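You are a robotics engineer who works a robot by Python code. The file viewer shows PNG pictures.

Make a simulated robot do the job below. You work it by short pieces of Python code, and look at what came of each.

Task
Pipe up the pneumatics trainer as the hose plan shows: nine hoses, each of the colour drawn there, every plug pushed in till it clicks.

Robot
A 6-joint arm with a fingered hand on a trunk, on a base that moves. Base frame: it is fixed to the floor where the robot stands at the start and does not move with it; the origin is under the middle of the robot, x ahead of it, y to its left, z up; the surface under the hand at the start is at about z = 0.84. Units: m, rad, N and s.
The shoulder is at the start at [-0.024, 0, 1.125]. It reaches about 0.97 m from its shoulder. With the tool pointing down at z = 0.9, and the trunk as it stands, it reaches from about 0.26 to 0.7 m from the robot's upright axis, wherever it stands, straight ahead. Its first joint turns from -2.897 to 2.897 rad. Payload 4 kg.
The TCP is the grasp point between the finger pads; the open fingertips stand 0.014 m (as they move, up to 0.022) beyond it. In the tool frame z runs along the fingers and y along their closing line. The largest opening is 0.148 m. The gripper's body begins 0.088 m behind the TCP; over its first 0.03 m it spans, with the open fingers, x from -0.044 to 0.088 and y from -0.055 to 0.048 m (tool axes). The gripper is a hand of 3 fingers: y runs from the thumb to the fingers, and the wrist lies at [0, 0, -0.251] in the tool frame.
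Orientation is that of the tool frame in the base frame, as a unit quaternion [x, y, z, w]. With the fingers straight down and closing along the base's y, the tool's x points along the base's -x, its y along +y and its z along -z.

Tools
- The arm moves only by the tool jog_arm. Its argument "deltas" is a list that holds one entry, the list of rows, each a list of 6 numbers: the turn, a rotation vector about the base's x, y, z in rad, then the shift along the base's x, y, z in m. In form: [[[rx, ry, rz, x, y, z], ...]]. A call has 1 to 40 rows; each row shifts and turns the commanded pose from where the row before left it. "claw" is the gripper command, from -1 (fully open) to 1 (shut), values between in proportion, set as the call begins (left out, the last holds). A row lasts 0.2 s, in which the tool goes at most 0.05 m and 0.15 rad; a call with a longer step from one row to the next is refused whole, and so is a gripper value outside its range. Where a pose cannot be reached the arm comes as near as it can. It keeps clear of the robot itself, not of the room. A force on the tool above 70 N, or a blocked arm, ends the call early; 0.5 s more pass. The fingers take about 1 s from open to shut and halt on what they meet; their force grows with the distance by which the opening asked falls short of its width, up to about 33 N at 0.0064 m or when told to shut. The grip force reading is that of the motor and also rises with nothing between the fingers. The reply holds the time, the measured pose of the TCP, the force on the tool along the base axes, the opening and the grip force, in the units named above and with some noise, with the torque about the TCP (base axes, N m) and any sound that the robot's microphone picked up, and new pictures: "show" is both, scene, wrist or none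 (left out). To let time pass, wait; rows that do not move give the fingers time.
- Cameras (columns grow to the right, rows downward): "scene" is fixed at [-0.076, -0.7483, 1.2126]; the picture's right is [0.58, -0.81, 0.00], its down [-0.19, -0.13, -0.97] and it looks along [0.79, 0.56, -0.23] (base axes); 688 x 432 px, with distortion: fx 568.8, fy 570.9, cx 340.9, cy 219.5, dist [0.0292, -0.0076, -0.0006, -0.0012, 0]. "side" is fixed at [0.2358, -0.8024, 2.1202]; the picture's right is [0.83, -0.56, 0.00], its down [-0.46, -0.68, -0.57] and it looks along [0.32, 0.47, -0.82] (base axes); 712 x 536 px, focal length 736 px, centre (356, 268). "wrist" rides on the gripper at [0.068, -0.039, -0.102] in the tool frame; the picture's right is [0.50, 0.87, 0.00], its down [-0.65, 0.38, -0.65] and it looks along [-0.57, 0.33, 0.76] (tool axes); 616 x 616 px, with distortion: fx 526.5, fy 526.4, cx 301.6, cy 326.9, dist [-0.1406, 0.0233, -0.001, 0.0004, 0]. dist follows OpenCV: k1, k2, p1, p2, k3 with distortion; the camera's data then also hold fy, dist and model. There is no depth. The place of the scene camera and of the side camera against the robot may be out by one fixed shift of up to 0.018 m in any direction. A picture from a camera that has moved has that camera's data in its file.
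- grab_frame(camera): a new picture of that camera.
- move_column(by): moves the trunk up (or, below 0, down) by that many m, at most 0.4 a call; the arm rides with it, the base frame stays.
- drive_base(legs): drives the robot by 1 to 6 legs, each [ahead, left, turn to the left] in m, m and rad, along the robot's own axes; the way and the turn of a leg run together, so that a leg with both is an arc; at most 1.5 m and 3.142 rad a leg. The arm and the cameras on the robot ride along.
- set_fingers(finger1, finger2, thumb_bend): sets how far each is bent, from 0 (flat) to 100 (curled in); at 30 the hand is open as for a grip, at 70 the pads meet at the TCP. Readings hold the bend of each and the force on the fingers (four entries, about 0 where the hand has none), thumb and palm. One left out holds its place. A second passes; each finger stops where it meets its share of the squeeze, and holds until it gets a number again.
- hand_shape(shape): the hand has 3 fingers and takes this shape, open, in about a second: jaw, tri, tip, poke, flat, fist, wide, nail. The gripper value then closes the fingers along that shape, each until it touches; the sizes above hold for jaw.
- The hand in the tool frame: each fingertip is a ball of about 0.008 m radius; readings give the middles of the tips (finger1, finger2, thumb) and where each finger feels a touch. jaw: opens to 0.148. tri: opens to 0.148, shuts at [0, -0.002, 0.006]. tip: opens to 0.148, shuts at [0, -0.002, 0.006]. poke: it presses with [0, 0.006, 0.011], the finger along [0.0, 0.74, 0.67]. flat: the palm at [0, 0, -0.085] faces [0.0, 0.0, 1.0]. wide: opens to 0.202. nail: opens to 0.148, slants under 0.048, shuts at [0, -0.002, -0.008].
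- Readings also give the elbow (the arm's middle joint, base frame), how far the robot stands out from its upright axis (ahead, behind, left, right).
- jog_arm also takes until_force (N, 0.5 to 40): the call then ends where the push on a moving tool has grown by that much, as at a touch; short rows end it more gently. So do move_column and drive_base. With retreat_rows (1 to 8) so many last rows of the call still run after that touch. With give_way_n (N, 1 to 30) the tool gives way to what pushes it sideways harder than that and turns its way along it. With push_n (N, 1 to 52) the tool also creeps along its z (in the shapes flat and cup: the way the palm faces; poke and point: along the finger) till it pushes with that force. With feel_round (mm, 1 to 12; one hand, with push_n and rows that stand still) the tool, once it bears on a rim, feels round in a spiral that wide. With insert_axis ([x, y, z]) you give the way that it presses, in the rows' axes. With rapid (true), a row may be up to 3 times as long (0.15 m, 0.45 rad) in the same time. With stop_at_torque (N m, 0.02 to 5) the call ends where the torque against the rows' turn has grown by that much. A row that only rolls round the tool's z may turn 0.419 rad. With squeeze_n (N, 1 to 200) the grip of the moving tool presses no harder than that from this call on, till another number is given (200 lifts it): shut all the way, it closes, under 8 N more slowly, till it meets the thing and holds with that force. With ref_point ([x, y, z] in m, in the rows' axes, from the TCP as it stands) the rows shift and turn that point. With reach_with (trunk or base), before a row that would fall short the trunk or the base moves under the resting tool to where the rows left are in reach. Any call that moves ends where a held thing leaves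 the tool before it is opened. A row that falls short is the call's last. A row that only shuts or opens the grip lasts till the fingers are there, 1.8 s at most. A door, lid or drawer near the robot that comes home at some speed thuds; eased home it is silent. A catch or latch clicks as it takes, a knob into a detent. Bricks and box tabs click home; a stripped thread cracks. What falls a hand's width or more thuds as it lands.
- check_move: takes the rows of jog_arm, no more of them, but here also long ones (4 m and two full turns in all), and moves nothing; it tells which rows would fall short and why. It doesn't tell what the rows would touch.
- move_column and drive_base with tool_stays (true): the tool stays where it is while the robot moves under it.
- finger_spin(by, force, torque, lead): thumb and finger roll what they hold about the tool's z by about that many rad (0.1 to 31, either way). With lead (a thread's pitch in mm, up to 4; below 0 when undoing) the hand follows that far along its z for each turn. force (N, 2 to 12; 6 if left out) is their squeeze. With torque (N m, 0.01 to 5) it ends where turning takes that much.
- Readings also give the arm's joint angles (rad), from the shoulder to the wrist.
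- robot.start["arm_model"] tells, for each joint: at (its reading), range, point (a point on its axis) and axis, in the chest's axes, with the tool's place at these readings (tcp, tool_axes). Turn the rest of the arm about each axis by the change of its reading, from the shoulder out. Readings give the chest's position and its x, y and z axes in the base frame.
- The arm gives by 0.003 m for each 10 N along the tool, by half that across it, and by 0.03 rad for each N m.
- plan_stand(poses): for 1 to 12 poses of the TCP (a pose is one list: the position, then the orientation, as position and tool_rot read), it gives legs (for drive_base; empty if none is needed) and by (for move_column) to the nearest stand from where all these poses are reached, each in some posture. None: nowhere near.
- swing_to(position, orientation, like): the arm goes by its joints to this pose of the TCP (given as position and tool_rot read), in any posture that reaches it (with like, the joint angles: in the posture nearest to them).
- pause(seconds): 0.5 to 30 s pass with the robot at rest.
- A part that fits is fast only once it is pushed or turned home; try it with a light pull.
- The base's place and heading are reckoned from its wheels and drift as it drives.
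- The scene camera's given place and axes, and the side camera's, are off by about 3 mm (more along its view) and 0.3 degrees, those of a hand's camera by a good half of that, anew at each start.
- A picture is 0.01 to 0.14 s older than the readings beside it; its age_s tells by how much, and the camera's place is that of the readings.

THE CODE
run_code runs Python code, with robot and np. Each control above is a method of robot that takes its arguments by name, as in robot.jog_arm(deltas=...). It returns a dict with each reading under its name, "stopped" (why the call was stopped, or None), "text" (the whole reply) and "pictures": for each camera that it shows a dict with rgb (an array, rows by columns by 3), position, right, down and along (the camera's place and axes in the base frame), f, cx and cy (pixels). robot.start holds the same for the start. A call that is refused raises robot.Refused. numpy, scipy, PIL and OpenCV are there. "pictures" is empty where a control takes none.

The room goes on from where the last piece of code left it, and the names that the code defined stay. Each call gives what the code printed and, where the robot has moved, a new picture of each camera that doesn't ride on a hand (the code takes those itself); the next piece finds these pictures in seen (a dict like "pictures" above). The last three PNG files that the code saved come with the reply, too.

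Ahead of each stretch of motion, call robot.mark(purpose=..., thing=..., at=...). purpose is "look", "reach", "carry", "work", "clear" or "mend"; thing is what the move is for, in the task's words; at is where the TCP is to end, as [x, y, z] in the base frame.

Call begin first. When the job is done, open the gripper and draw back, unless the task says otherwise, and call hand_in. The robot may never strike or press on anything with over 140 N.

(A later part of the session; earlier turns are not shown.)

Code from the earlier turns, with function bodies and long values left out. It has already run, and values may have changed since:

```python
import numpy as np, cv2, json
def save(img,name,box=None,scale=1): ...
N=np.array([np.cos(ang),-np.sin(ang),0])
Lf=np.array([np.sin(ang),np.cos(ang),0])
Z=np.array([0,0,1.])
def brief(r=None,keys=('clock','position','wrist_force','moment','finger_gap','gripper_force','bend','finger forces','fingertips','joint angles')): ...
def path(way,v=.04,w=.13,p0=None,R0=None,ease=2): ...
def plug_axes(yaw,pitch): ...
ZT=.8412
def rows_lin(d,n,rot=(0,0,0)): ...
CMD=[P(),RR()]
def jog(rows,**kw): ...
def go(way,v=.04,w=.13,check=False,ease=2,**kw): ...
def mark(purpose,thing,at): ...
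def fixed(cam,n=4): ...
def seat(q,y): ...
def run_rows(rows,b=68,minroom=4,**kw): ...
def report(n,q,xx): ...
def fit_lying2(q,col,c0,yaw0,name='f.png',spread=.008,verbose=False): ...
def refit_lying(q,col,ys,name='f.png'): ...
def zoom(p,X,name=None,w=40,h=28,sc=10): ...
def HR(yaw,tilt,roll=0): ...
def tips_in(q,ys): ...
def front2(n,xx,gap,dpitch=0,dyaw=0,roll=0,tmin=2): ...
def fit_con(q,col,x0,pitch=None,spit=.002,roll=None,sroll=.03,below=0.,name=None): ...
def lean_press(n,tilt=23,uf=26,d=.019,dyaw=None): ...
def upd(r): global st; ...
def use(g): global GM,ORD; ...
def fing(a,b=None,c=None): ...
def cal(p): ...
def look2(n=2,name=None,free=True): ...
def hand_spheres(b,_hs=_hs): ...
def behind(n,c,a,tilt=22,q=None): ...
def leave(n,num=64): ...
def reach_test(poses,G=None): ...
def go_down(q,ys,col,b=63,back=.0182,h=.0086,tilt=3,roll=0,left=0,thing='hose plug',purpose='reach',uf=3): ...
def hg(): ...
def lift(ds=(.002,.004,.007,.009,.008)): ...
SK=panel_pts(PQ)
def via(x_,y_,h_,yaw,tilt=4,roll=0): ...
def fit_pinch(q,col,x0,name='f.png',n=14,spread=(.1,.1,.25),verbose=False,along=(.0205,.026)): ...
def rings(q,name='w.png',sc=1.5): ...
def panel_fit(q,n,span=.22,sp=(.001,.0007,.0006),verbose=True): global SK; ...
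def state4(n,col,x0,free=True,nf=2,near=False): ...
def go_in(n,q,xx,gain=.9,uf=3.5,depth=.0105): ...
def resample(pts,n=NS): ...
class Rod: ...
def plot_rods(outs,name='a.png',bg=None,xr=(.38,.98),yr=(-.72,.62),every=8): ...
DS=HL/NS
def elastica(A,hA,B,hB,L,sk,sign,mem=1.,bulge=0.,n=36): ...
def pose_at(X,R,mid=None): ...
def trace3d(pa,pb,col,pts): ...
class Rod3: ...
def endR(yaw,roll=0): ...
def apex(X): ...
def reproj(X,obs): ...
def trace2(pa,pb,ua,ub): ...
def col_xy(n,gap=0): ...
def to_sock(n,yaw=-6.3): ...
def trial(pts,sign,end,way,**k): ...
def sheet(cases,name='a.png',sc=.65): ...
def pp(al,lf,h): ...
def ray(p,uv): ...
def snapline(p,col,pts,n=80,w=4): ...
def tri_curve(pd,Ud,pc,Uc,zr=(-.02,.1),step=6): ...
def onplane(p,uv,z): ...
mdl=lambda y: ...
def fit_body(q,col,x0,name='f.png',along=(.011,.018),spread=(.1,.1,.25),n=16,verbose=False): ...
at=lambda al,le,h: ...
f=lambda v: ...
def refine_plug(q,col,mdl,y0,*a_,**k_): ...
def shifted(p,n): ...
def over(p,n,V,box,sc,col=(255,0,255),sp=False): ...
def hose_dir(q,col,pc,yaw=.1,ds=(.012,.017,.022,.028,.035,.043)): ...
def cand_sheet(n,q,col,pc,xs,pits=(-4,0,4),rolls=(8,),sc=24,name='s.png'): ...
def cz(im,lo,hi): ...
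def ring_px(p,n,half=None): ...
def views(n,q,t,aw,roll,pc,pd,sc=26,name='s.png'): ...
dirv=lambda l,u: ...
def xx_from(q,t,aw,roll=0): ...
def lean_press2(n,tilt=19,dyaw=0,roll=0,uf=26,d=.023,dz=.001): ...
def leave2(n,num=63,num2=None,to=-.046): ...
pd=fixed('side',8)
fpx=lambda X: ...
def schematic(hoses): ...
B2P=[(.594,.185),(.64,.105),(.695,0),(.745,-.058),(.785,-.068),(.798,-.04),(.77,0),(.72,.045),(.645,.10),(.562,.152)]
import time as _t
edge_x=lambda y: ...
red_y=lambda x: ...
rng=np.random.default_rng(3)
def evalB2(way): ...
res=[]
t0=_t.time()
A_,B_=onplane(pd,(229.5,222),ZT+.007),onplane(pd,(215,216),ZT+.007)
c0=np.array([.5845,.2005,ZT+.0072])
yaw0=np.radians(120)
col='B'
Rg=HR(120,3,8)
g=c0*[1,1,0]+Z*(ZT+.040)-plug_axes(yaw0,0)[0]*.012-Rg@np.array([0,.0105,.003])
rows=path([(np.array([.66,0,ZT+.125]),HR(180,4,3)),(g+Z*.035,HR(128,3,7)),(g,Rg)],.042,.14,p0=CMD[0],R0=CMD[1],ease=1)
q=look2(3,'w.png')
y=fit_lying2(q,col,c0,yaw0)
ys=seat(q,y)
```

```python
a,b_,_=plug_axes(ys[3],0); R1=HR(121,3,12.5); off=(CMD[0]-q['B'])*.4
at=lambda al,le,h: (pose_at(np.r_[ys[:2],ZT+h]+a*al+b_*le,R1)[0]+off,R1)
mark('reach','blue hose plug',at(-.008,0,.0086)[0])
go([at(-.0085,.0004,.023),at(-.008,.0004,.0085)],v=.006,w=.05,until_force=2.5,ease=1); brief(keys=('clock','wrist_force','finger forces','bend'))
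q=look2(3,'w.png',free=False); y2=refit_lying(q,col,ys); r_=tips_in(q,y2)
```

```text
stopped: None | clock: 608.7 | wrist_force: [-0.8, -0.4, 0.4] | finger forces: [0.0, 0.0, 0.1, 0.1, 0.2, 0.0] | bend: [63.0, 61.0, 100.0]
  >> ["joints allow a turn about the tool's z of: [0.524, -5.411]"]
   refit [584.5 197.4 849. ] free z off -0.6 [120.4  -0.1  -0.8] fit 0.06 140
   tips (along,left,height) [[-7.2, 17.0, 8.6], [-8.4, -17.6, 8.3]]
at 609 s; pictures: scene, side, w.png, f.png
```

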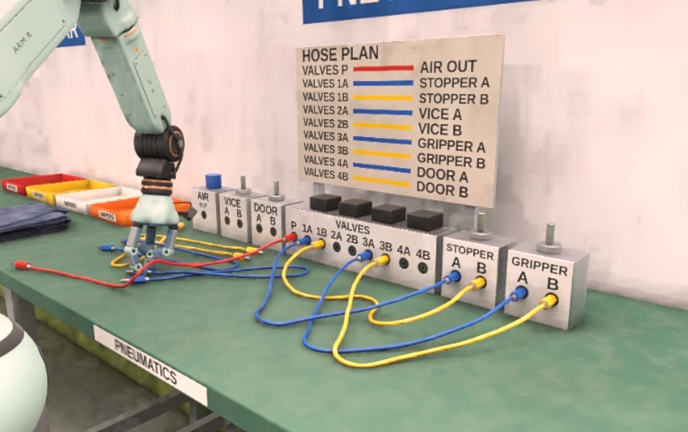

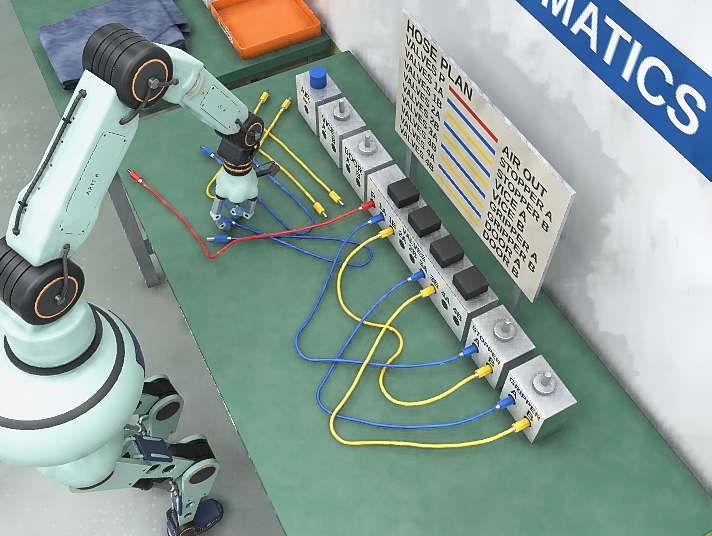

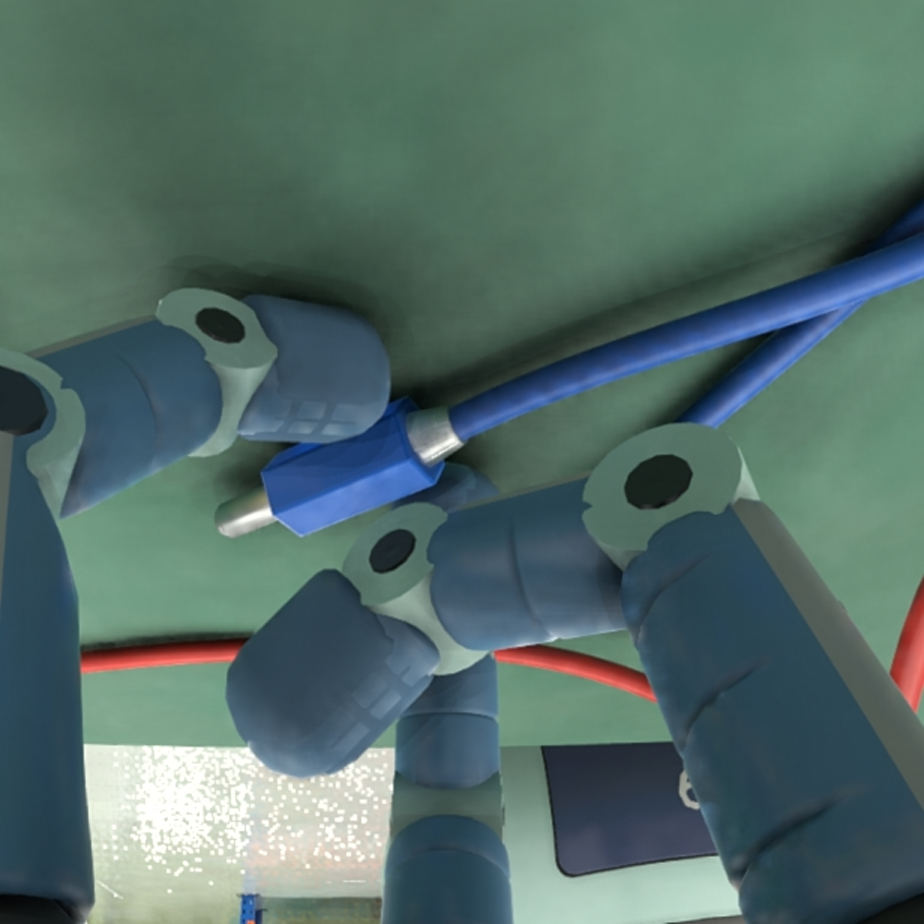

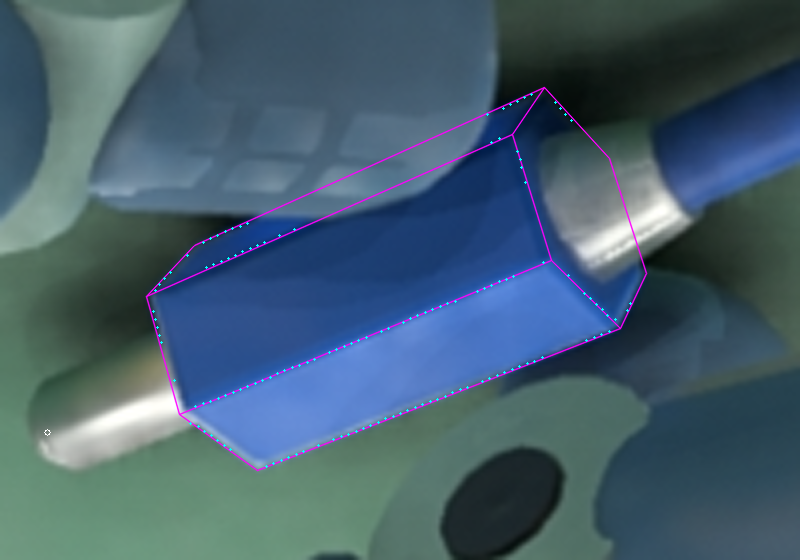

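```python
jog(rows_lin(-a*.0022-Z*.0008,2),until_force=2); brief(keys=('wrist_force','finger forces'))
fing(70,66.5); brief(keys=('clock','wrist_force','bend','fingertips','finger forces')); print(hg())
n='4A'; CUR=n; mark('carry','blue hose plug to VALVES 4A',SK[n]-N*.06)
lift((.001,.002,.004,.007,.008))
q=look2(3,'w.png'); xx=fit_body(q,col,np.r_[0,.019,.005,0,.05,-.2],along=(.008,.016))
```

```text
stopped: stopped in row 2: the force on the tool changed by as much as was asked; the commanded pose now lies on the row's line, as far along as the tool got | wrist_force: [0.8, -0.2, -0.1] | finger forces: [0.0, 0.2, 0.0, 0.0, 0.0, 0.0]
  >> ["joints allow a turn about the tool's z of: [0.524, -5.411]", "stopped in row 2: the force on the tool changed by as much as was asked; the commanded pose now lies on the row's line, as far along as the tool got"]
stopped: None | clock: 611.1 | wrist_force: [3.0, 2.3, 14.8] | bend: [62.0, 65.0, 100.0] | fingertips: [[0.0166, 0.0072, 0.0108], [-0.0061, 0.004, -0.0064], [0.0, 0.0193, -0.0447]] | finger forces: [0.0, 25.0, 0.1, 0.0, 10.4, 0.1]
  >> ['mean force: [0.27, 1.76, 11.49]', 'touch: [-, [-0.0156, 0.0067, 0.016], [-0.0049, -0.0011, 0.0024]]']
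14.3
stopped: None | clock: 612.8 | position: [0.5959, 0.183, 0.8726] | wrist_force: [0.0, 0.4, 0.5] | bend: [70.0, 67.0, 100.0] | finger forces: [0.1, 0.0, 0.0, 0.0, 0.0, 0.1] | fingertips: [[0.0045, 0.003, 0.0083], [-0.0077, 0.0045, 0.0002], [-0.0004, 0.0199, -0.0447]]
  >> ["joints allow a turn about the tool's z of: [0.524, -5.411]"]
half gap 7.4
no plug in hand
at 613 s; pictures: scene, side, w.png
```

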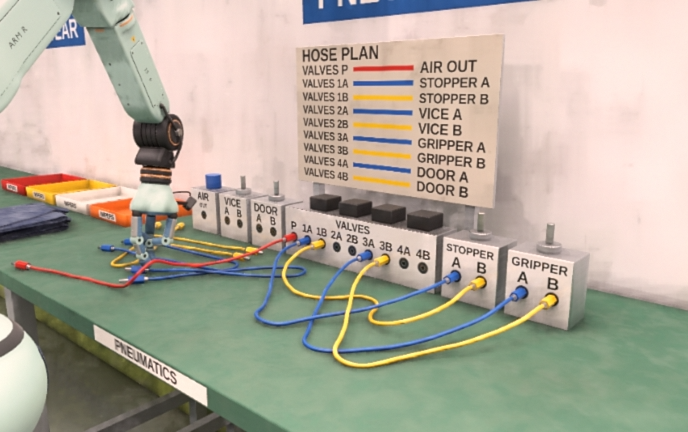

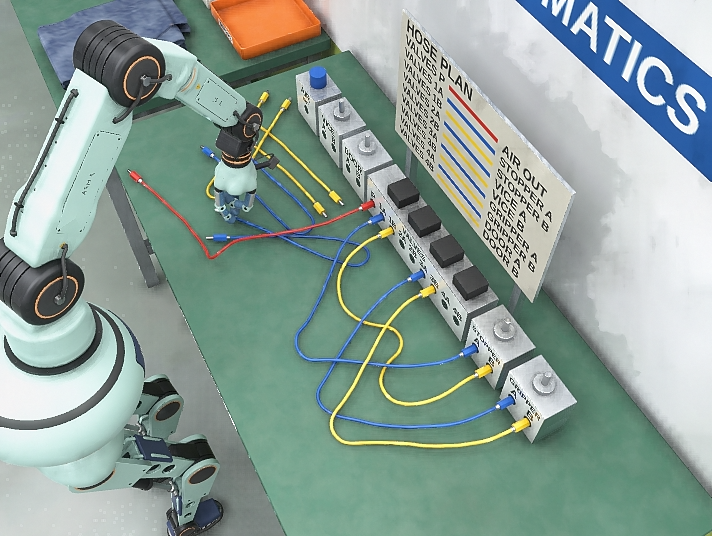

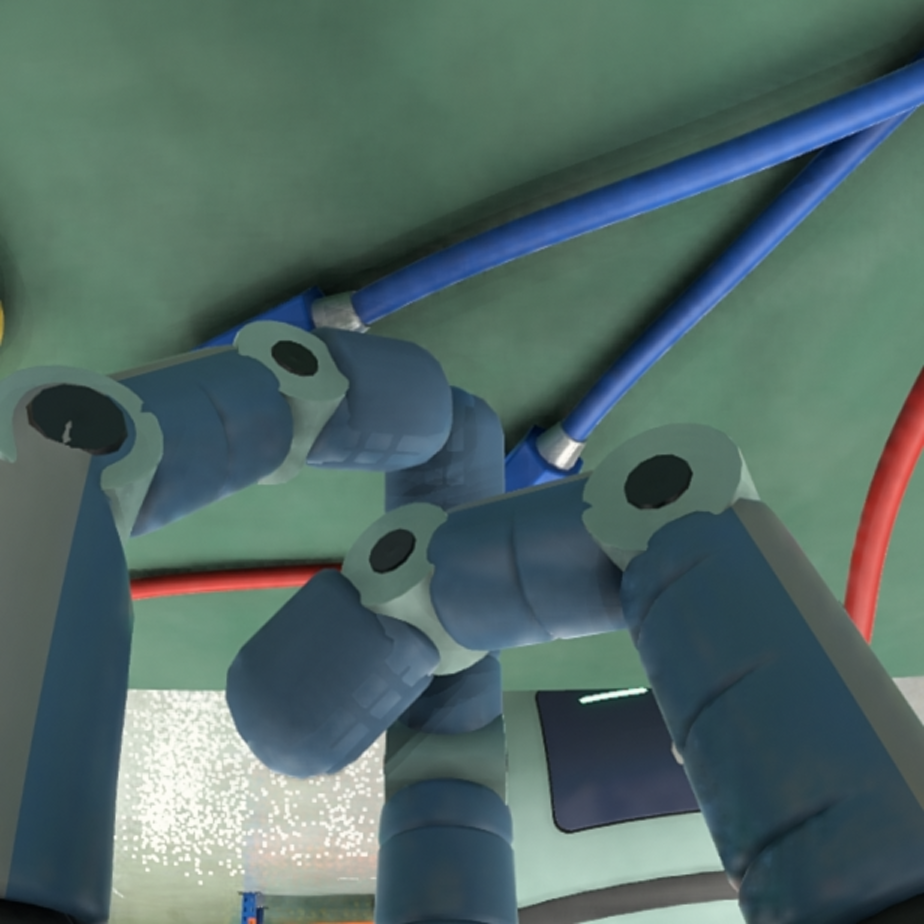

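```python
mark('mend','blue hose plug',CMD[0]-Z*.02)
fing(64.5,63); brief(keys=('clock','bend','fingertips')); print(hg())
q=look2(3,'w.png'); colr=onplane(q,np.array([340,312])/1.5,ZT+.0072); h1=onplane(q,np.array([450,262])/1.5,ZT+.0075); d_=colr-h1; yaw0=np.arctan2(d_[1],d_[0]); c0=colr+plug_axes(yaw0,0)[0]*.017; print(c0,np.degrees(yaw0))
y=fit_lying2(q,col,c0,yaw0,spread=.003); ys=seat(q,y)
```

```text
stopped: None | clock: 613.7 | bend: [64.0, 65.0, 100.0] | fingertips: [[0.0162, 0.0099, 0.0061], [-0.0122, 0.0071, -0.0005], [-0.0004, 0.0199, -0.0447]]
  >> ['mean force: [-0.46, -0.07, 0.15]']
14.6
[0.5931 0.2139 0.8484] 118.03452355421915
no plug found
Traceback (most recent call last):
  File "code304", line 4, in <module>
    y=fit_lying2(q,col,c0,yaw0,spread=.003); ys=seat(q,y)
                                                ~~~~^^^^^
  File "code55", line 7, in seat
    v=y[:3]-q['position']; h=rest_h(y); y=y.copy(); y[:3]=y[:3]+v*((ZT+h-y[2])/v[2]); print('   seated',y[:3],'axis height',round(h*1000,1)); return y
      ~^^^^
TypeError: 'NoneType' object is not subscriptable
at 614 s; pictures: scene, side, w.png, f.png
```

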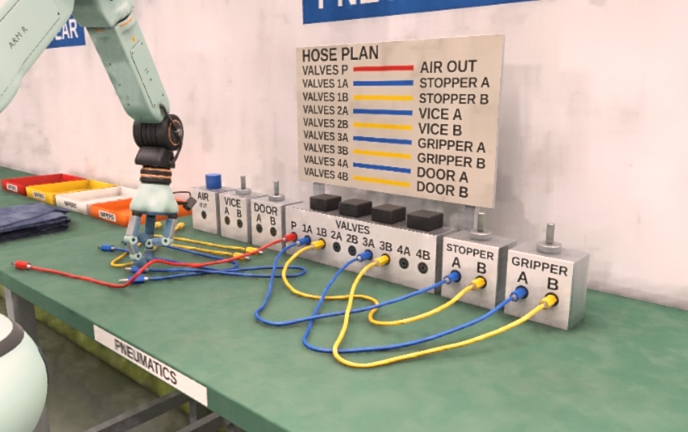

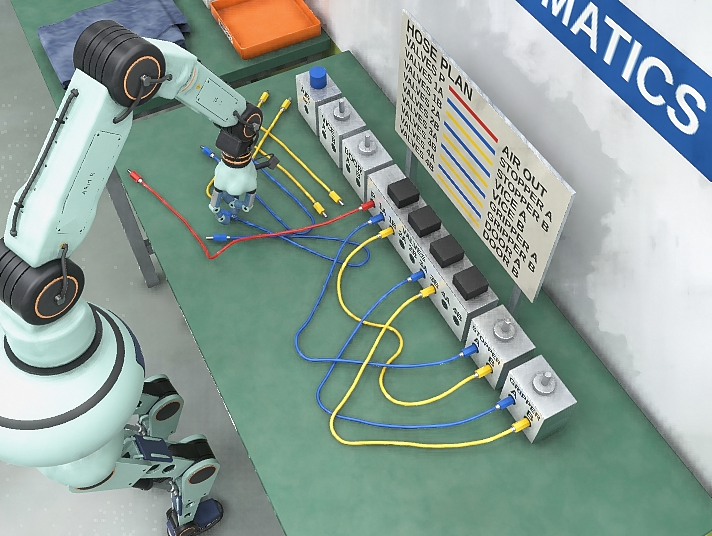

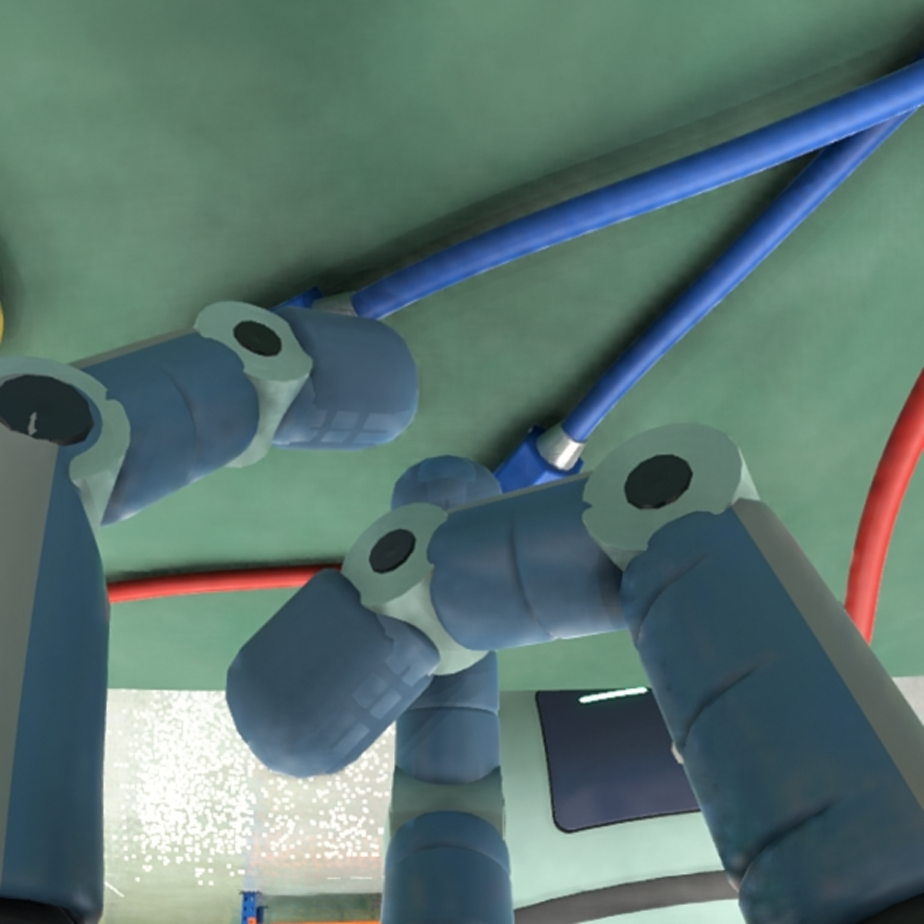

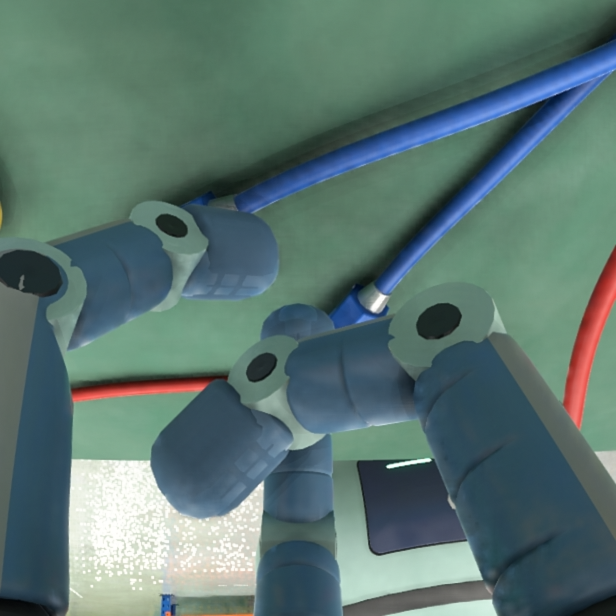

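```python
Xc=onplane(q,np.array([360,305])/1.5,ZT+.0074); a,b_,_=plug_axes(np.radians(118),0); ys=np.r_[Xc[:2]+a[:2]*.0205,ZT+.0072,np.radians(118),0,0]
R1=HR(119,3,13.5); off=(CMD[0]-q['B'])*.4
at=lambda al,le,h: (pose_at(np.r_[ys[:2],ZT+h]+a*al+b_*le,R1)[0]+off,R1)
go([at(-.0225,.0012,.022),at(-.0215,.0012,.0087)],v=.006,w=.05,until_force=2.5,ease=1); brief(keys=('clock','wrist_force','finger forces','bend'))
q=look2(3,'w.png',free=False); y2=seat(q,fit_lying2(q,col,ys[:3],ys[3],spread=.003)); r_=tips_in(q,y2)
```

```text
stopped: None | clock: 615.6 | wrist_force: [0.1, -0.4, 0.2] | finger forces: [0.0, 0.0, 0.0, 0.1, 0.1, 0.0] | bend: [64.0, 64.0, 100.0]
  >> ["joints allow a turn about the tool's z of: [0.524, -5.411]"]
plug [0.5926 0.2142 0.8489] height 7.7 yaw,pitch,roll [119.8  -1.2  -0.3] fit 0.05 112 cost 1135
   seated [0.5921 0.2143 0.8484] axis height 7.2
   tips (along,left,height) [[-21.5, 13.4, 9.7], [-25.0, -15.6, 9.2]]
at 616 s; pictures: scene, side, w.png, f.png
```

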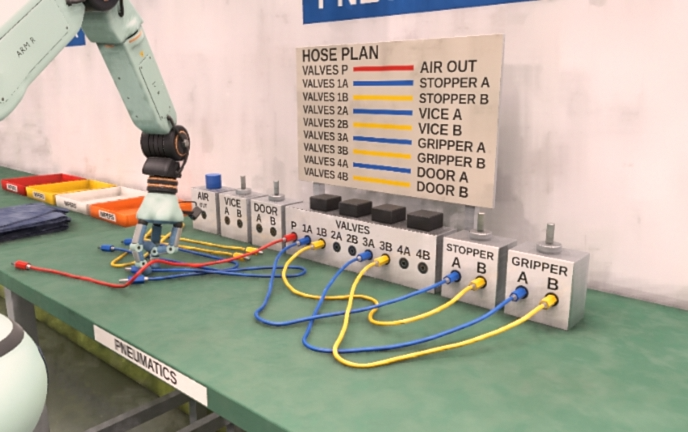

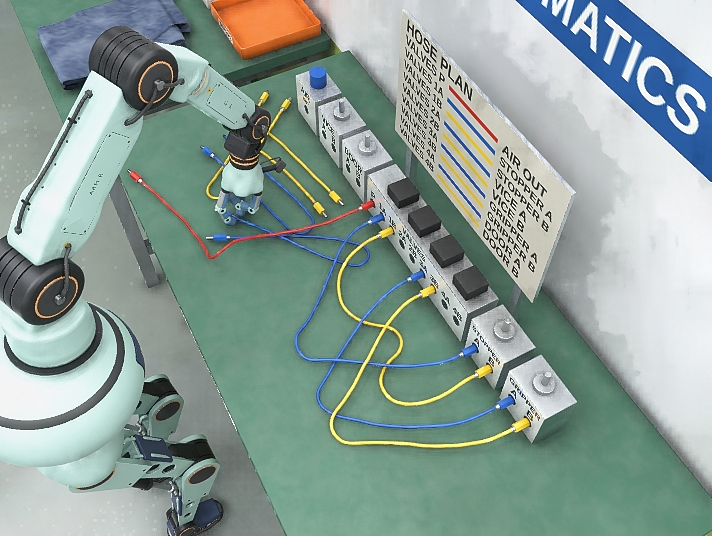

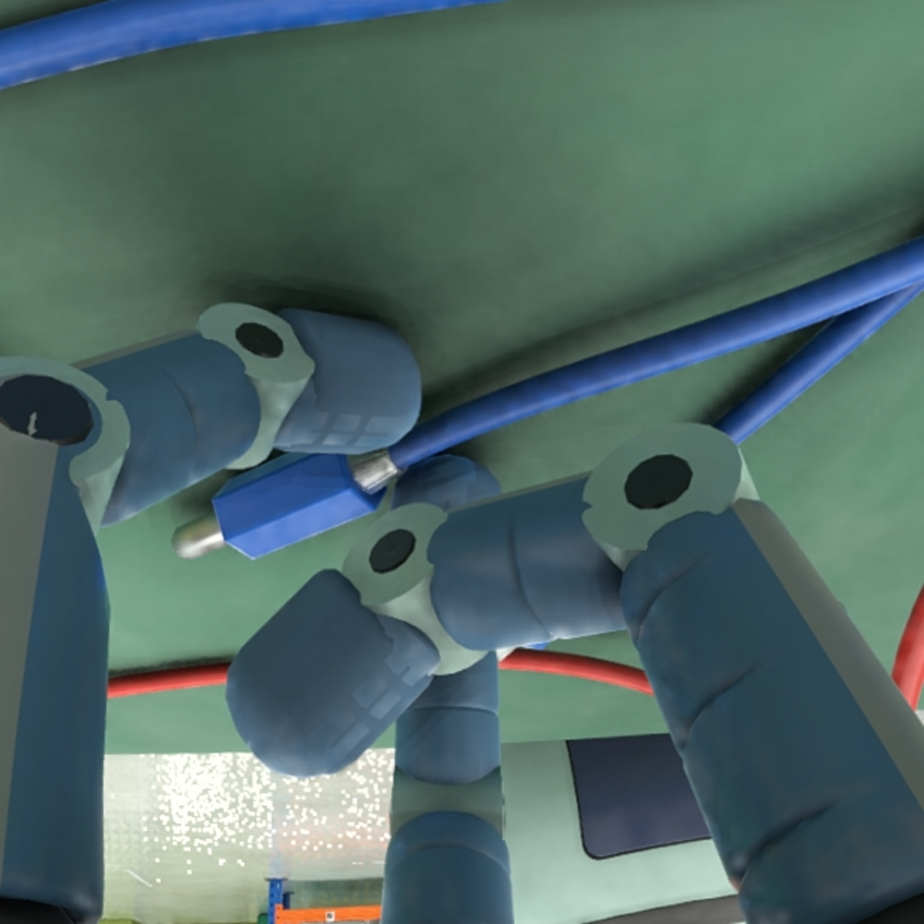

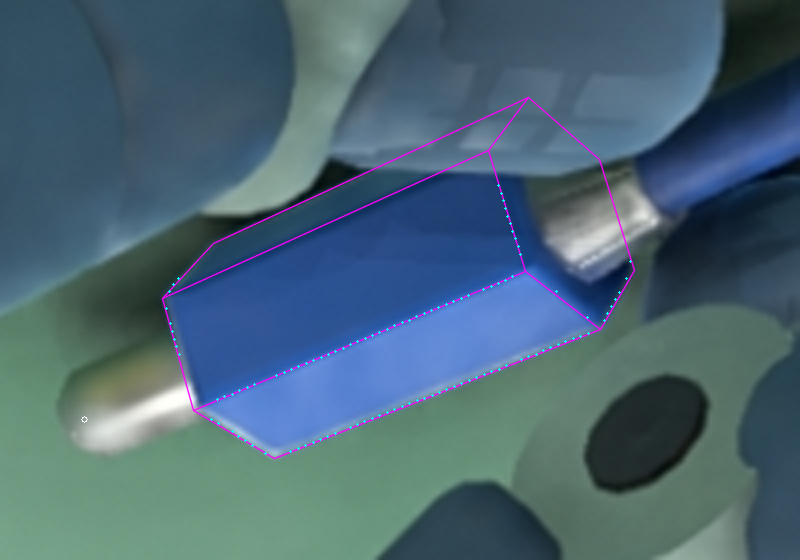

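```python
a,b_,_=plug_axes(y2[3],0)
jog(rows_lin(a*.0035-Z*.0012+b_*.001,2),until_force=2.5); brief(keys=('wrist_force','finger forces'))
fing(72.5,70.5); brief(keys=('clock','wrist_force','bend','fingertips','finger forces')); print(hg())
q=look2(2,'w.png',free=False); y3=refit_lying(q,col,y2); r_=tips_in(q,y3)
```

```text
stopped: None | wrist_force: [1.1, 0.5, 1.5] | finger forces: [0.0, 0.7, 0.0, 0.1, 0.1, 0.2]
  >> ['touch: [-, [-0.0169, 0.0043, 0.0148], -]', "joints allow a turn about the tool's z of: [0.524, -5.411]"]
stopped: None | clock: 617.7 | wrist_force: [-1.5, 2.1, 8.4] | bend: [66.0, 72.0, 100.0] | fingertips: [[0.0134, 0.0066, 0.0082], [-0.0032, 0.0023, 0.0022], [-0.0004, 0.0199, -0.0447]] | finger forces: [0.0, 7.6, 0.0, 0.0, 0.1, 0.0]
  >> ['mean force: [-0.77, 0.96, 5.72]', 'touch: [-, [-0.0138, 0.0033, 0.0174], -]']
9.1
   refit [593.1 213.2 848.4] free z off -1.0 [105.8   4.8 -21.5] fit 0.08 52
   tips (along,left,height) [[-22.0, 9.2, 7.8], [-22.5, -8.9, 9.4]]
at 618 s; pictures: scene, side, w.png, f.png
```

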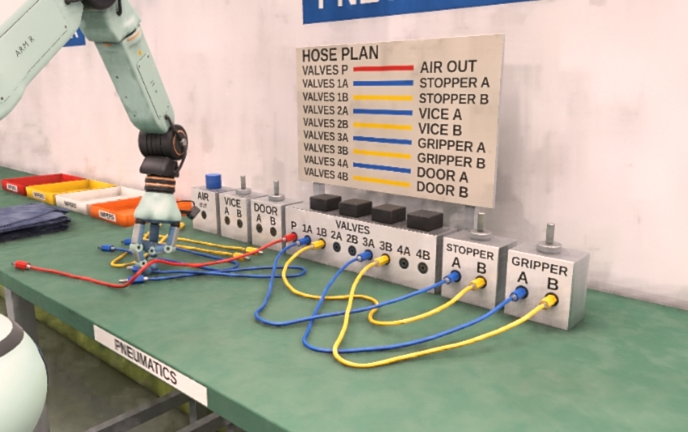

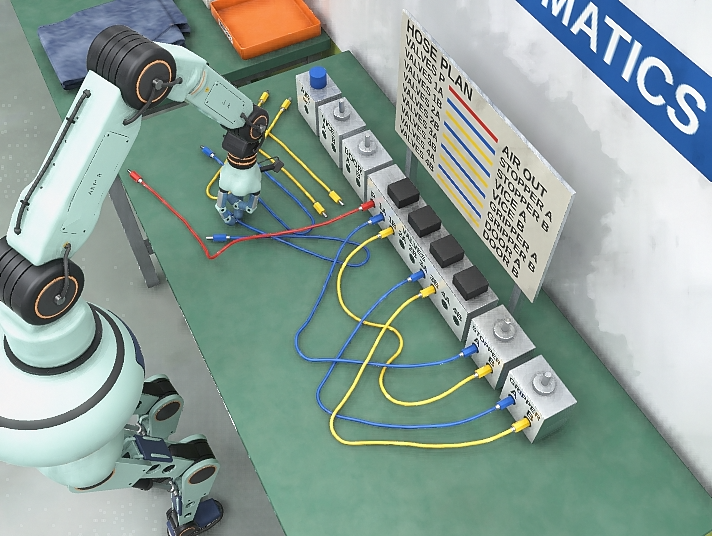

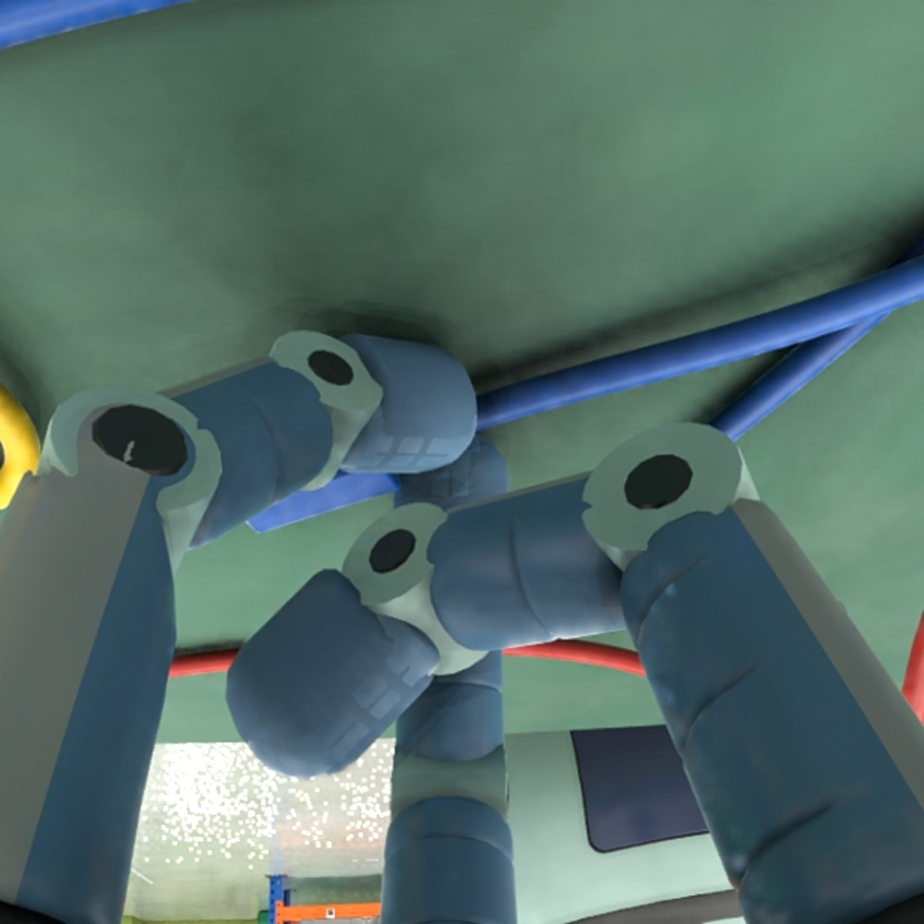

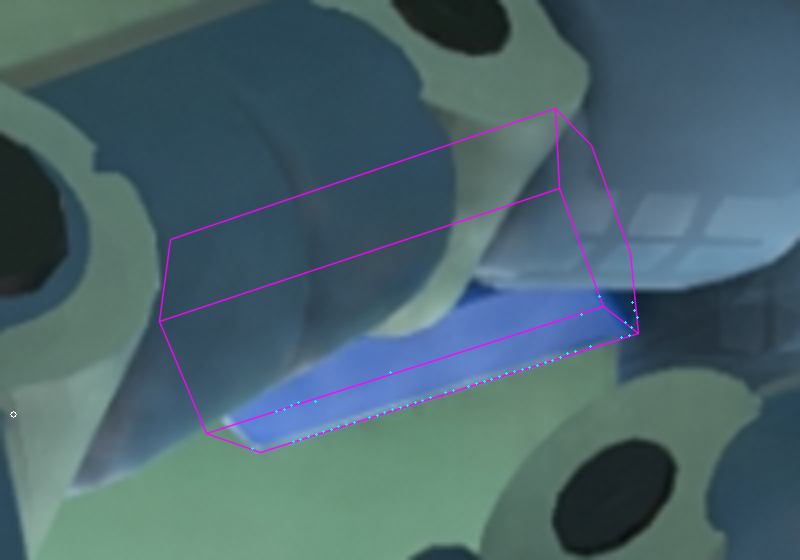

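```python
mark('carry','blue hose plug to VALVES 4A',SK[n]-N*.06)
lift((.001,.0015,.003,.006,.009,.008))
q=look2(3,'w.png'); xx=fit_pinch(q,col,np.r_[.003,.027,.007,.08,.05,-.25])
pc=fixed('scene',6); X=q['B']+q['Rt']@np.array([0,.01,.005]); save(zoom(pc,X,None,40,24,12),'s.png')
```

```text
stopped: None | clock: 619.4 | position: [0.6065, 0.1917, 0.8811] | wrist_force: [0.4, -1.0, -0.4] | bend: [66.0, 71.0, 100.0] | finger forces: [0.1, 0.0, 0.1, 0.0, 0.0, 0.0] | fingertips: [[0.0124, 0.0076, 0.0083], [-0.0032, 0.0023, 0.0022], [-0.0004, 0.0199, -0.0447]]
  >> ["joints allow a turn about the tool's z of: [0.524, -5.411]"]
half gap 8.8
   pinch fit: along,left,up [25.  -0.5 -1.3] yaw,pitch,roll [3.3 6.9 6.7] fit 0.04 32 cost 758 sd [0.4 0.4 0.5 0.6 0.7 1. ]
at 619 s; pictures: scene, side, w.png, f.png, s.png
```

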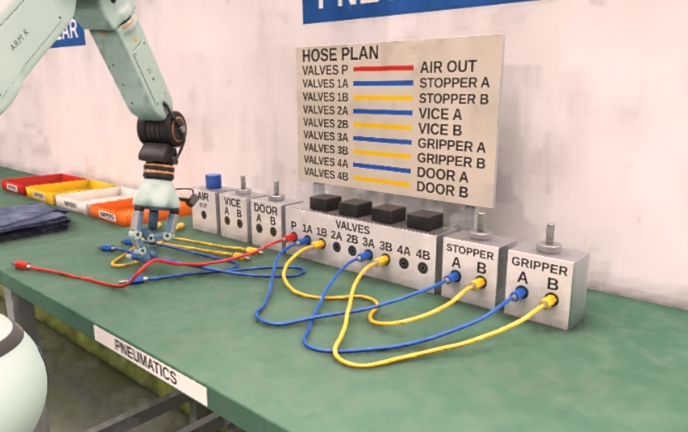

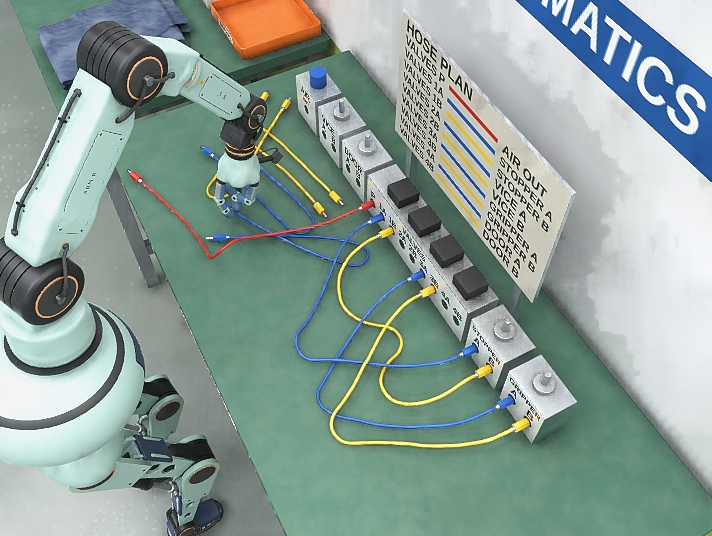

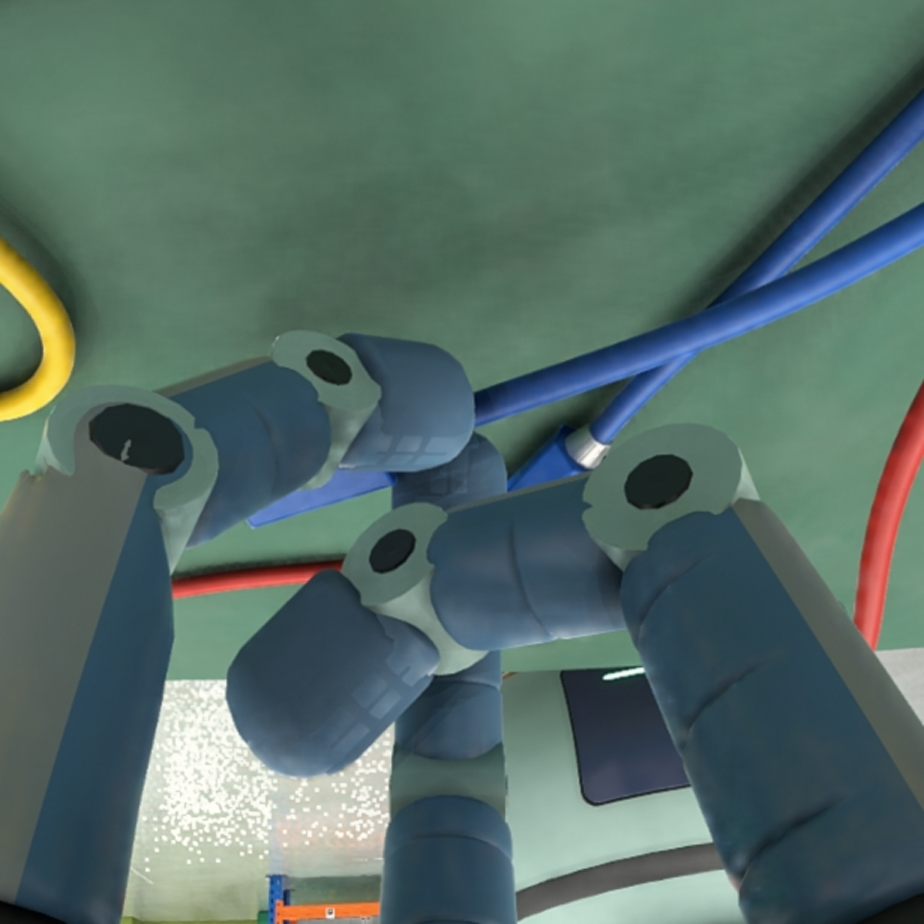

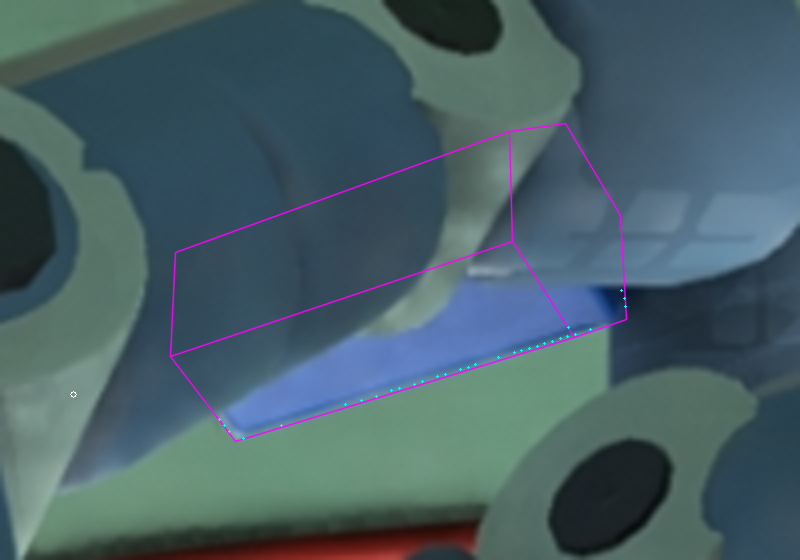

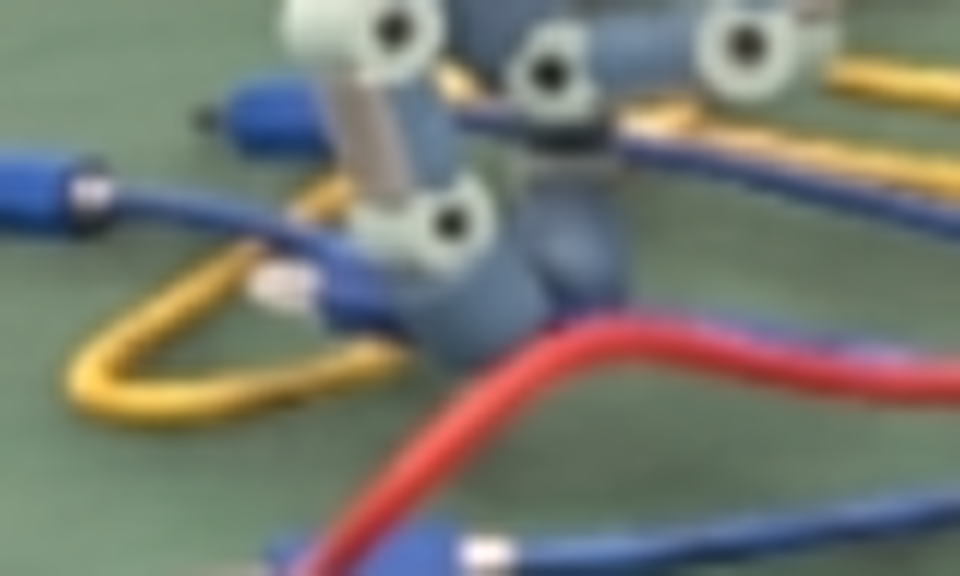

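```python
way=[via(.585,.195,.07,140,3,10),via(.565,.15,.105,180,3,6),via(.58,.06,.125,225,3,2),via(.605,-.07,.125,258,3,0)]
mark('carry','blue hose plug to VALVES 4A',way[-1][0])
r=run_rows(path(way,.024,.11,p0=CMD[0],R0=CMD[1]),b=69); print(hg())
q=look2(2,'w.png')
```

```text
25 rows, least room 148.4 every row is in reach
stopped: None | clock: 625.0 | wrist_force: [-0.5, -0.2, 0.1] | bend: [66.0, 72.0, 100.0] | finger forces: [0.0, 0.1, 0.1, 0.0, 0.3, 0.1] | fingertips: [[0.0124, 0.0076, 0.0083], [-0.0039, 0.0022, 0.0014], [-0.0004, 0.0199, -0.0447]] | joint angles: [0.257, 0.243, 0.0, 2.061, -0.024, 0.705, -0.536]
  >> ["joints allow a turn about the tool's z of: [3.491, -2.443]"]
9.3
at 625 s; pictures: scene, side, w.png
```

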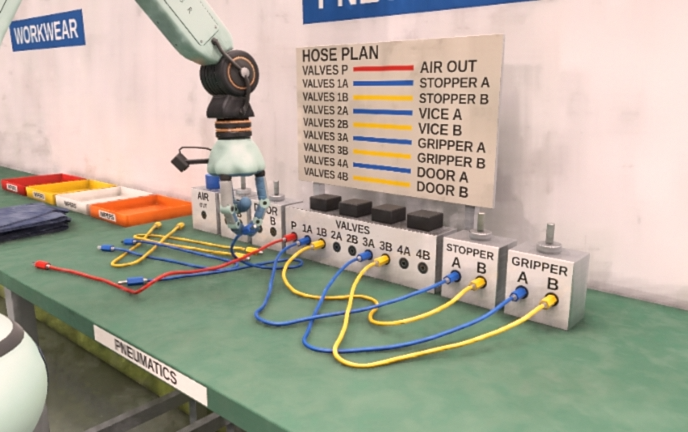

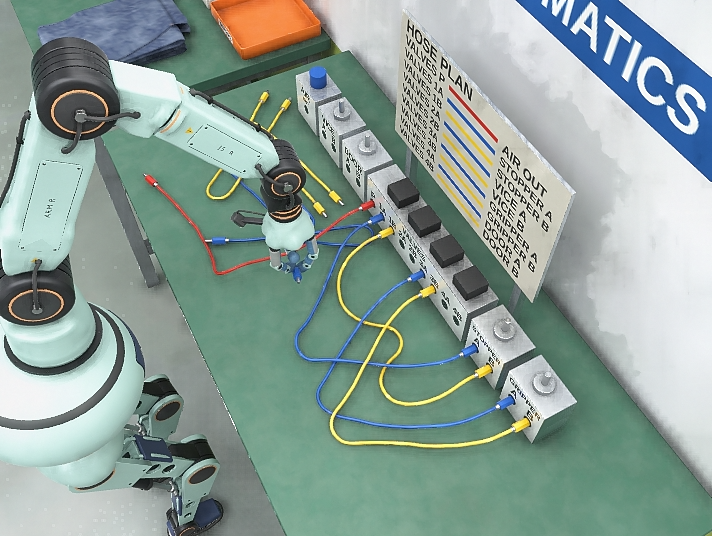

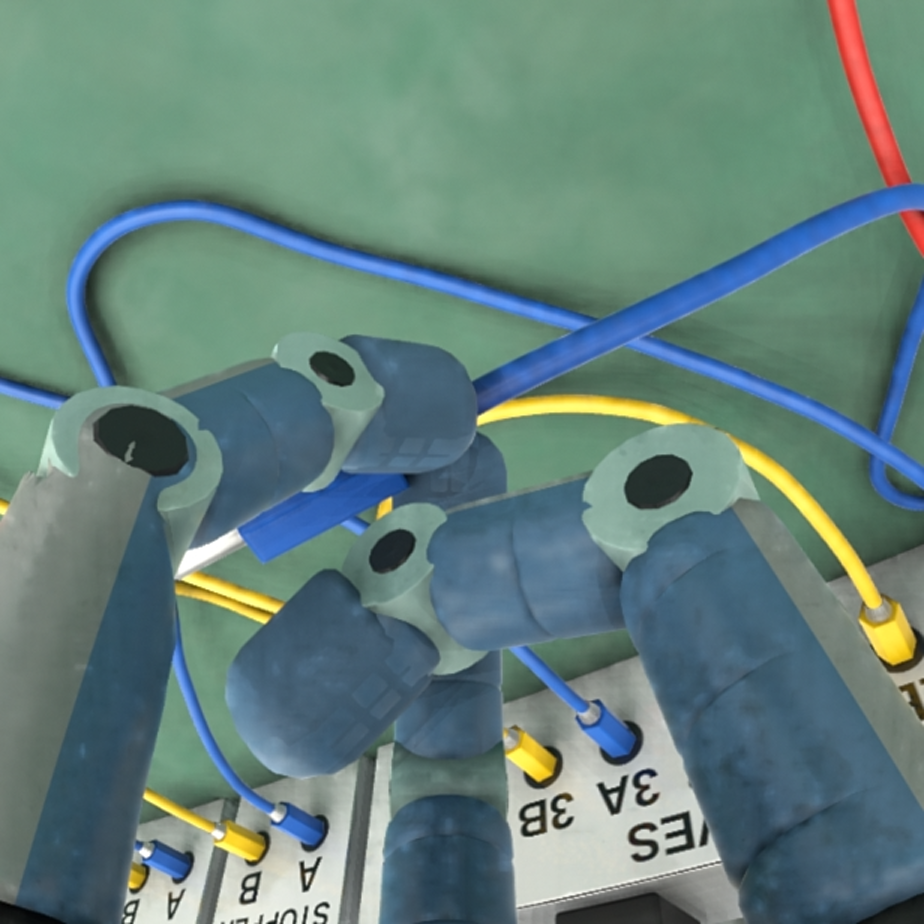

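```python
pf,Rf=front2(n,np.r_[xx[:4],np.radians(3),0],.020)
way=[via(.62,-.185,.095,285,3),via(.655,-.272,.075,328,3),via(.705,-.258,.06,352,3),(pf,Rf)]
mark('carry','blue hose plug to VALVES 4A',pf)
r=run_rows(path(way,.022,.10,p0=CMD[0],R0=CMD[1]),b=69); print(hg())
q=look2(3); panel_fit(q,n); rings(q); xx2=fit_pinch(q,col,np.r_[.003,.027,.005,.05,-.05,0],spread=(.15,.15,.3))
if xx2 is not None: report(n,q,xx2)
```

```text
22 rows, least room 46.7 every row is in reach
stopped: None | clock: 630.0 | wrist_force: [0.2, 0.5, 0.1] | bend: [66.0, 71.0, 100.0] | finger forces: [0.0, 0.0, 0.1, 0.0, 0.1, 0.1] | fingertips: [[0.0124, 0.0076, 0.0083], [-0.0039, 0.0022, 0.0014], [-0.0004, 0.0199, -0.0447]] | joint angles: [0.513, 0.806, 0.0, 1.295, 0.108, 0.881, -2.546]
  >> ["joints allow a turn about the tool's z of: [5.585, -0.349]"]
9.3
   ring arcs {'1B': 18, '3A': 17, '3B': 22, '4B': 9} shift [-2.8 -0.5 -0.3]
no plug in hand
at 630 s; pictures: scene, side, w.png, f.png
```

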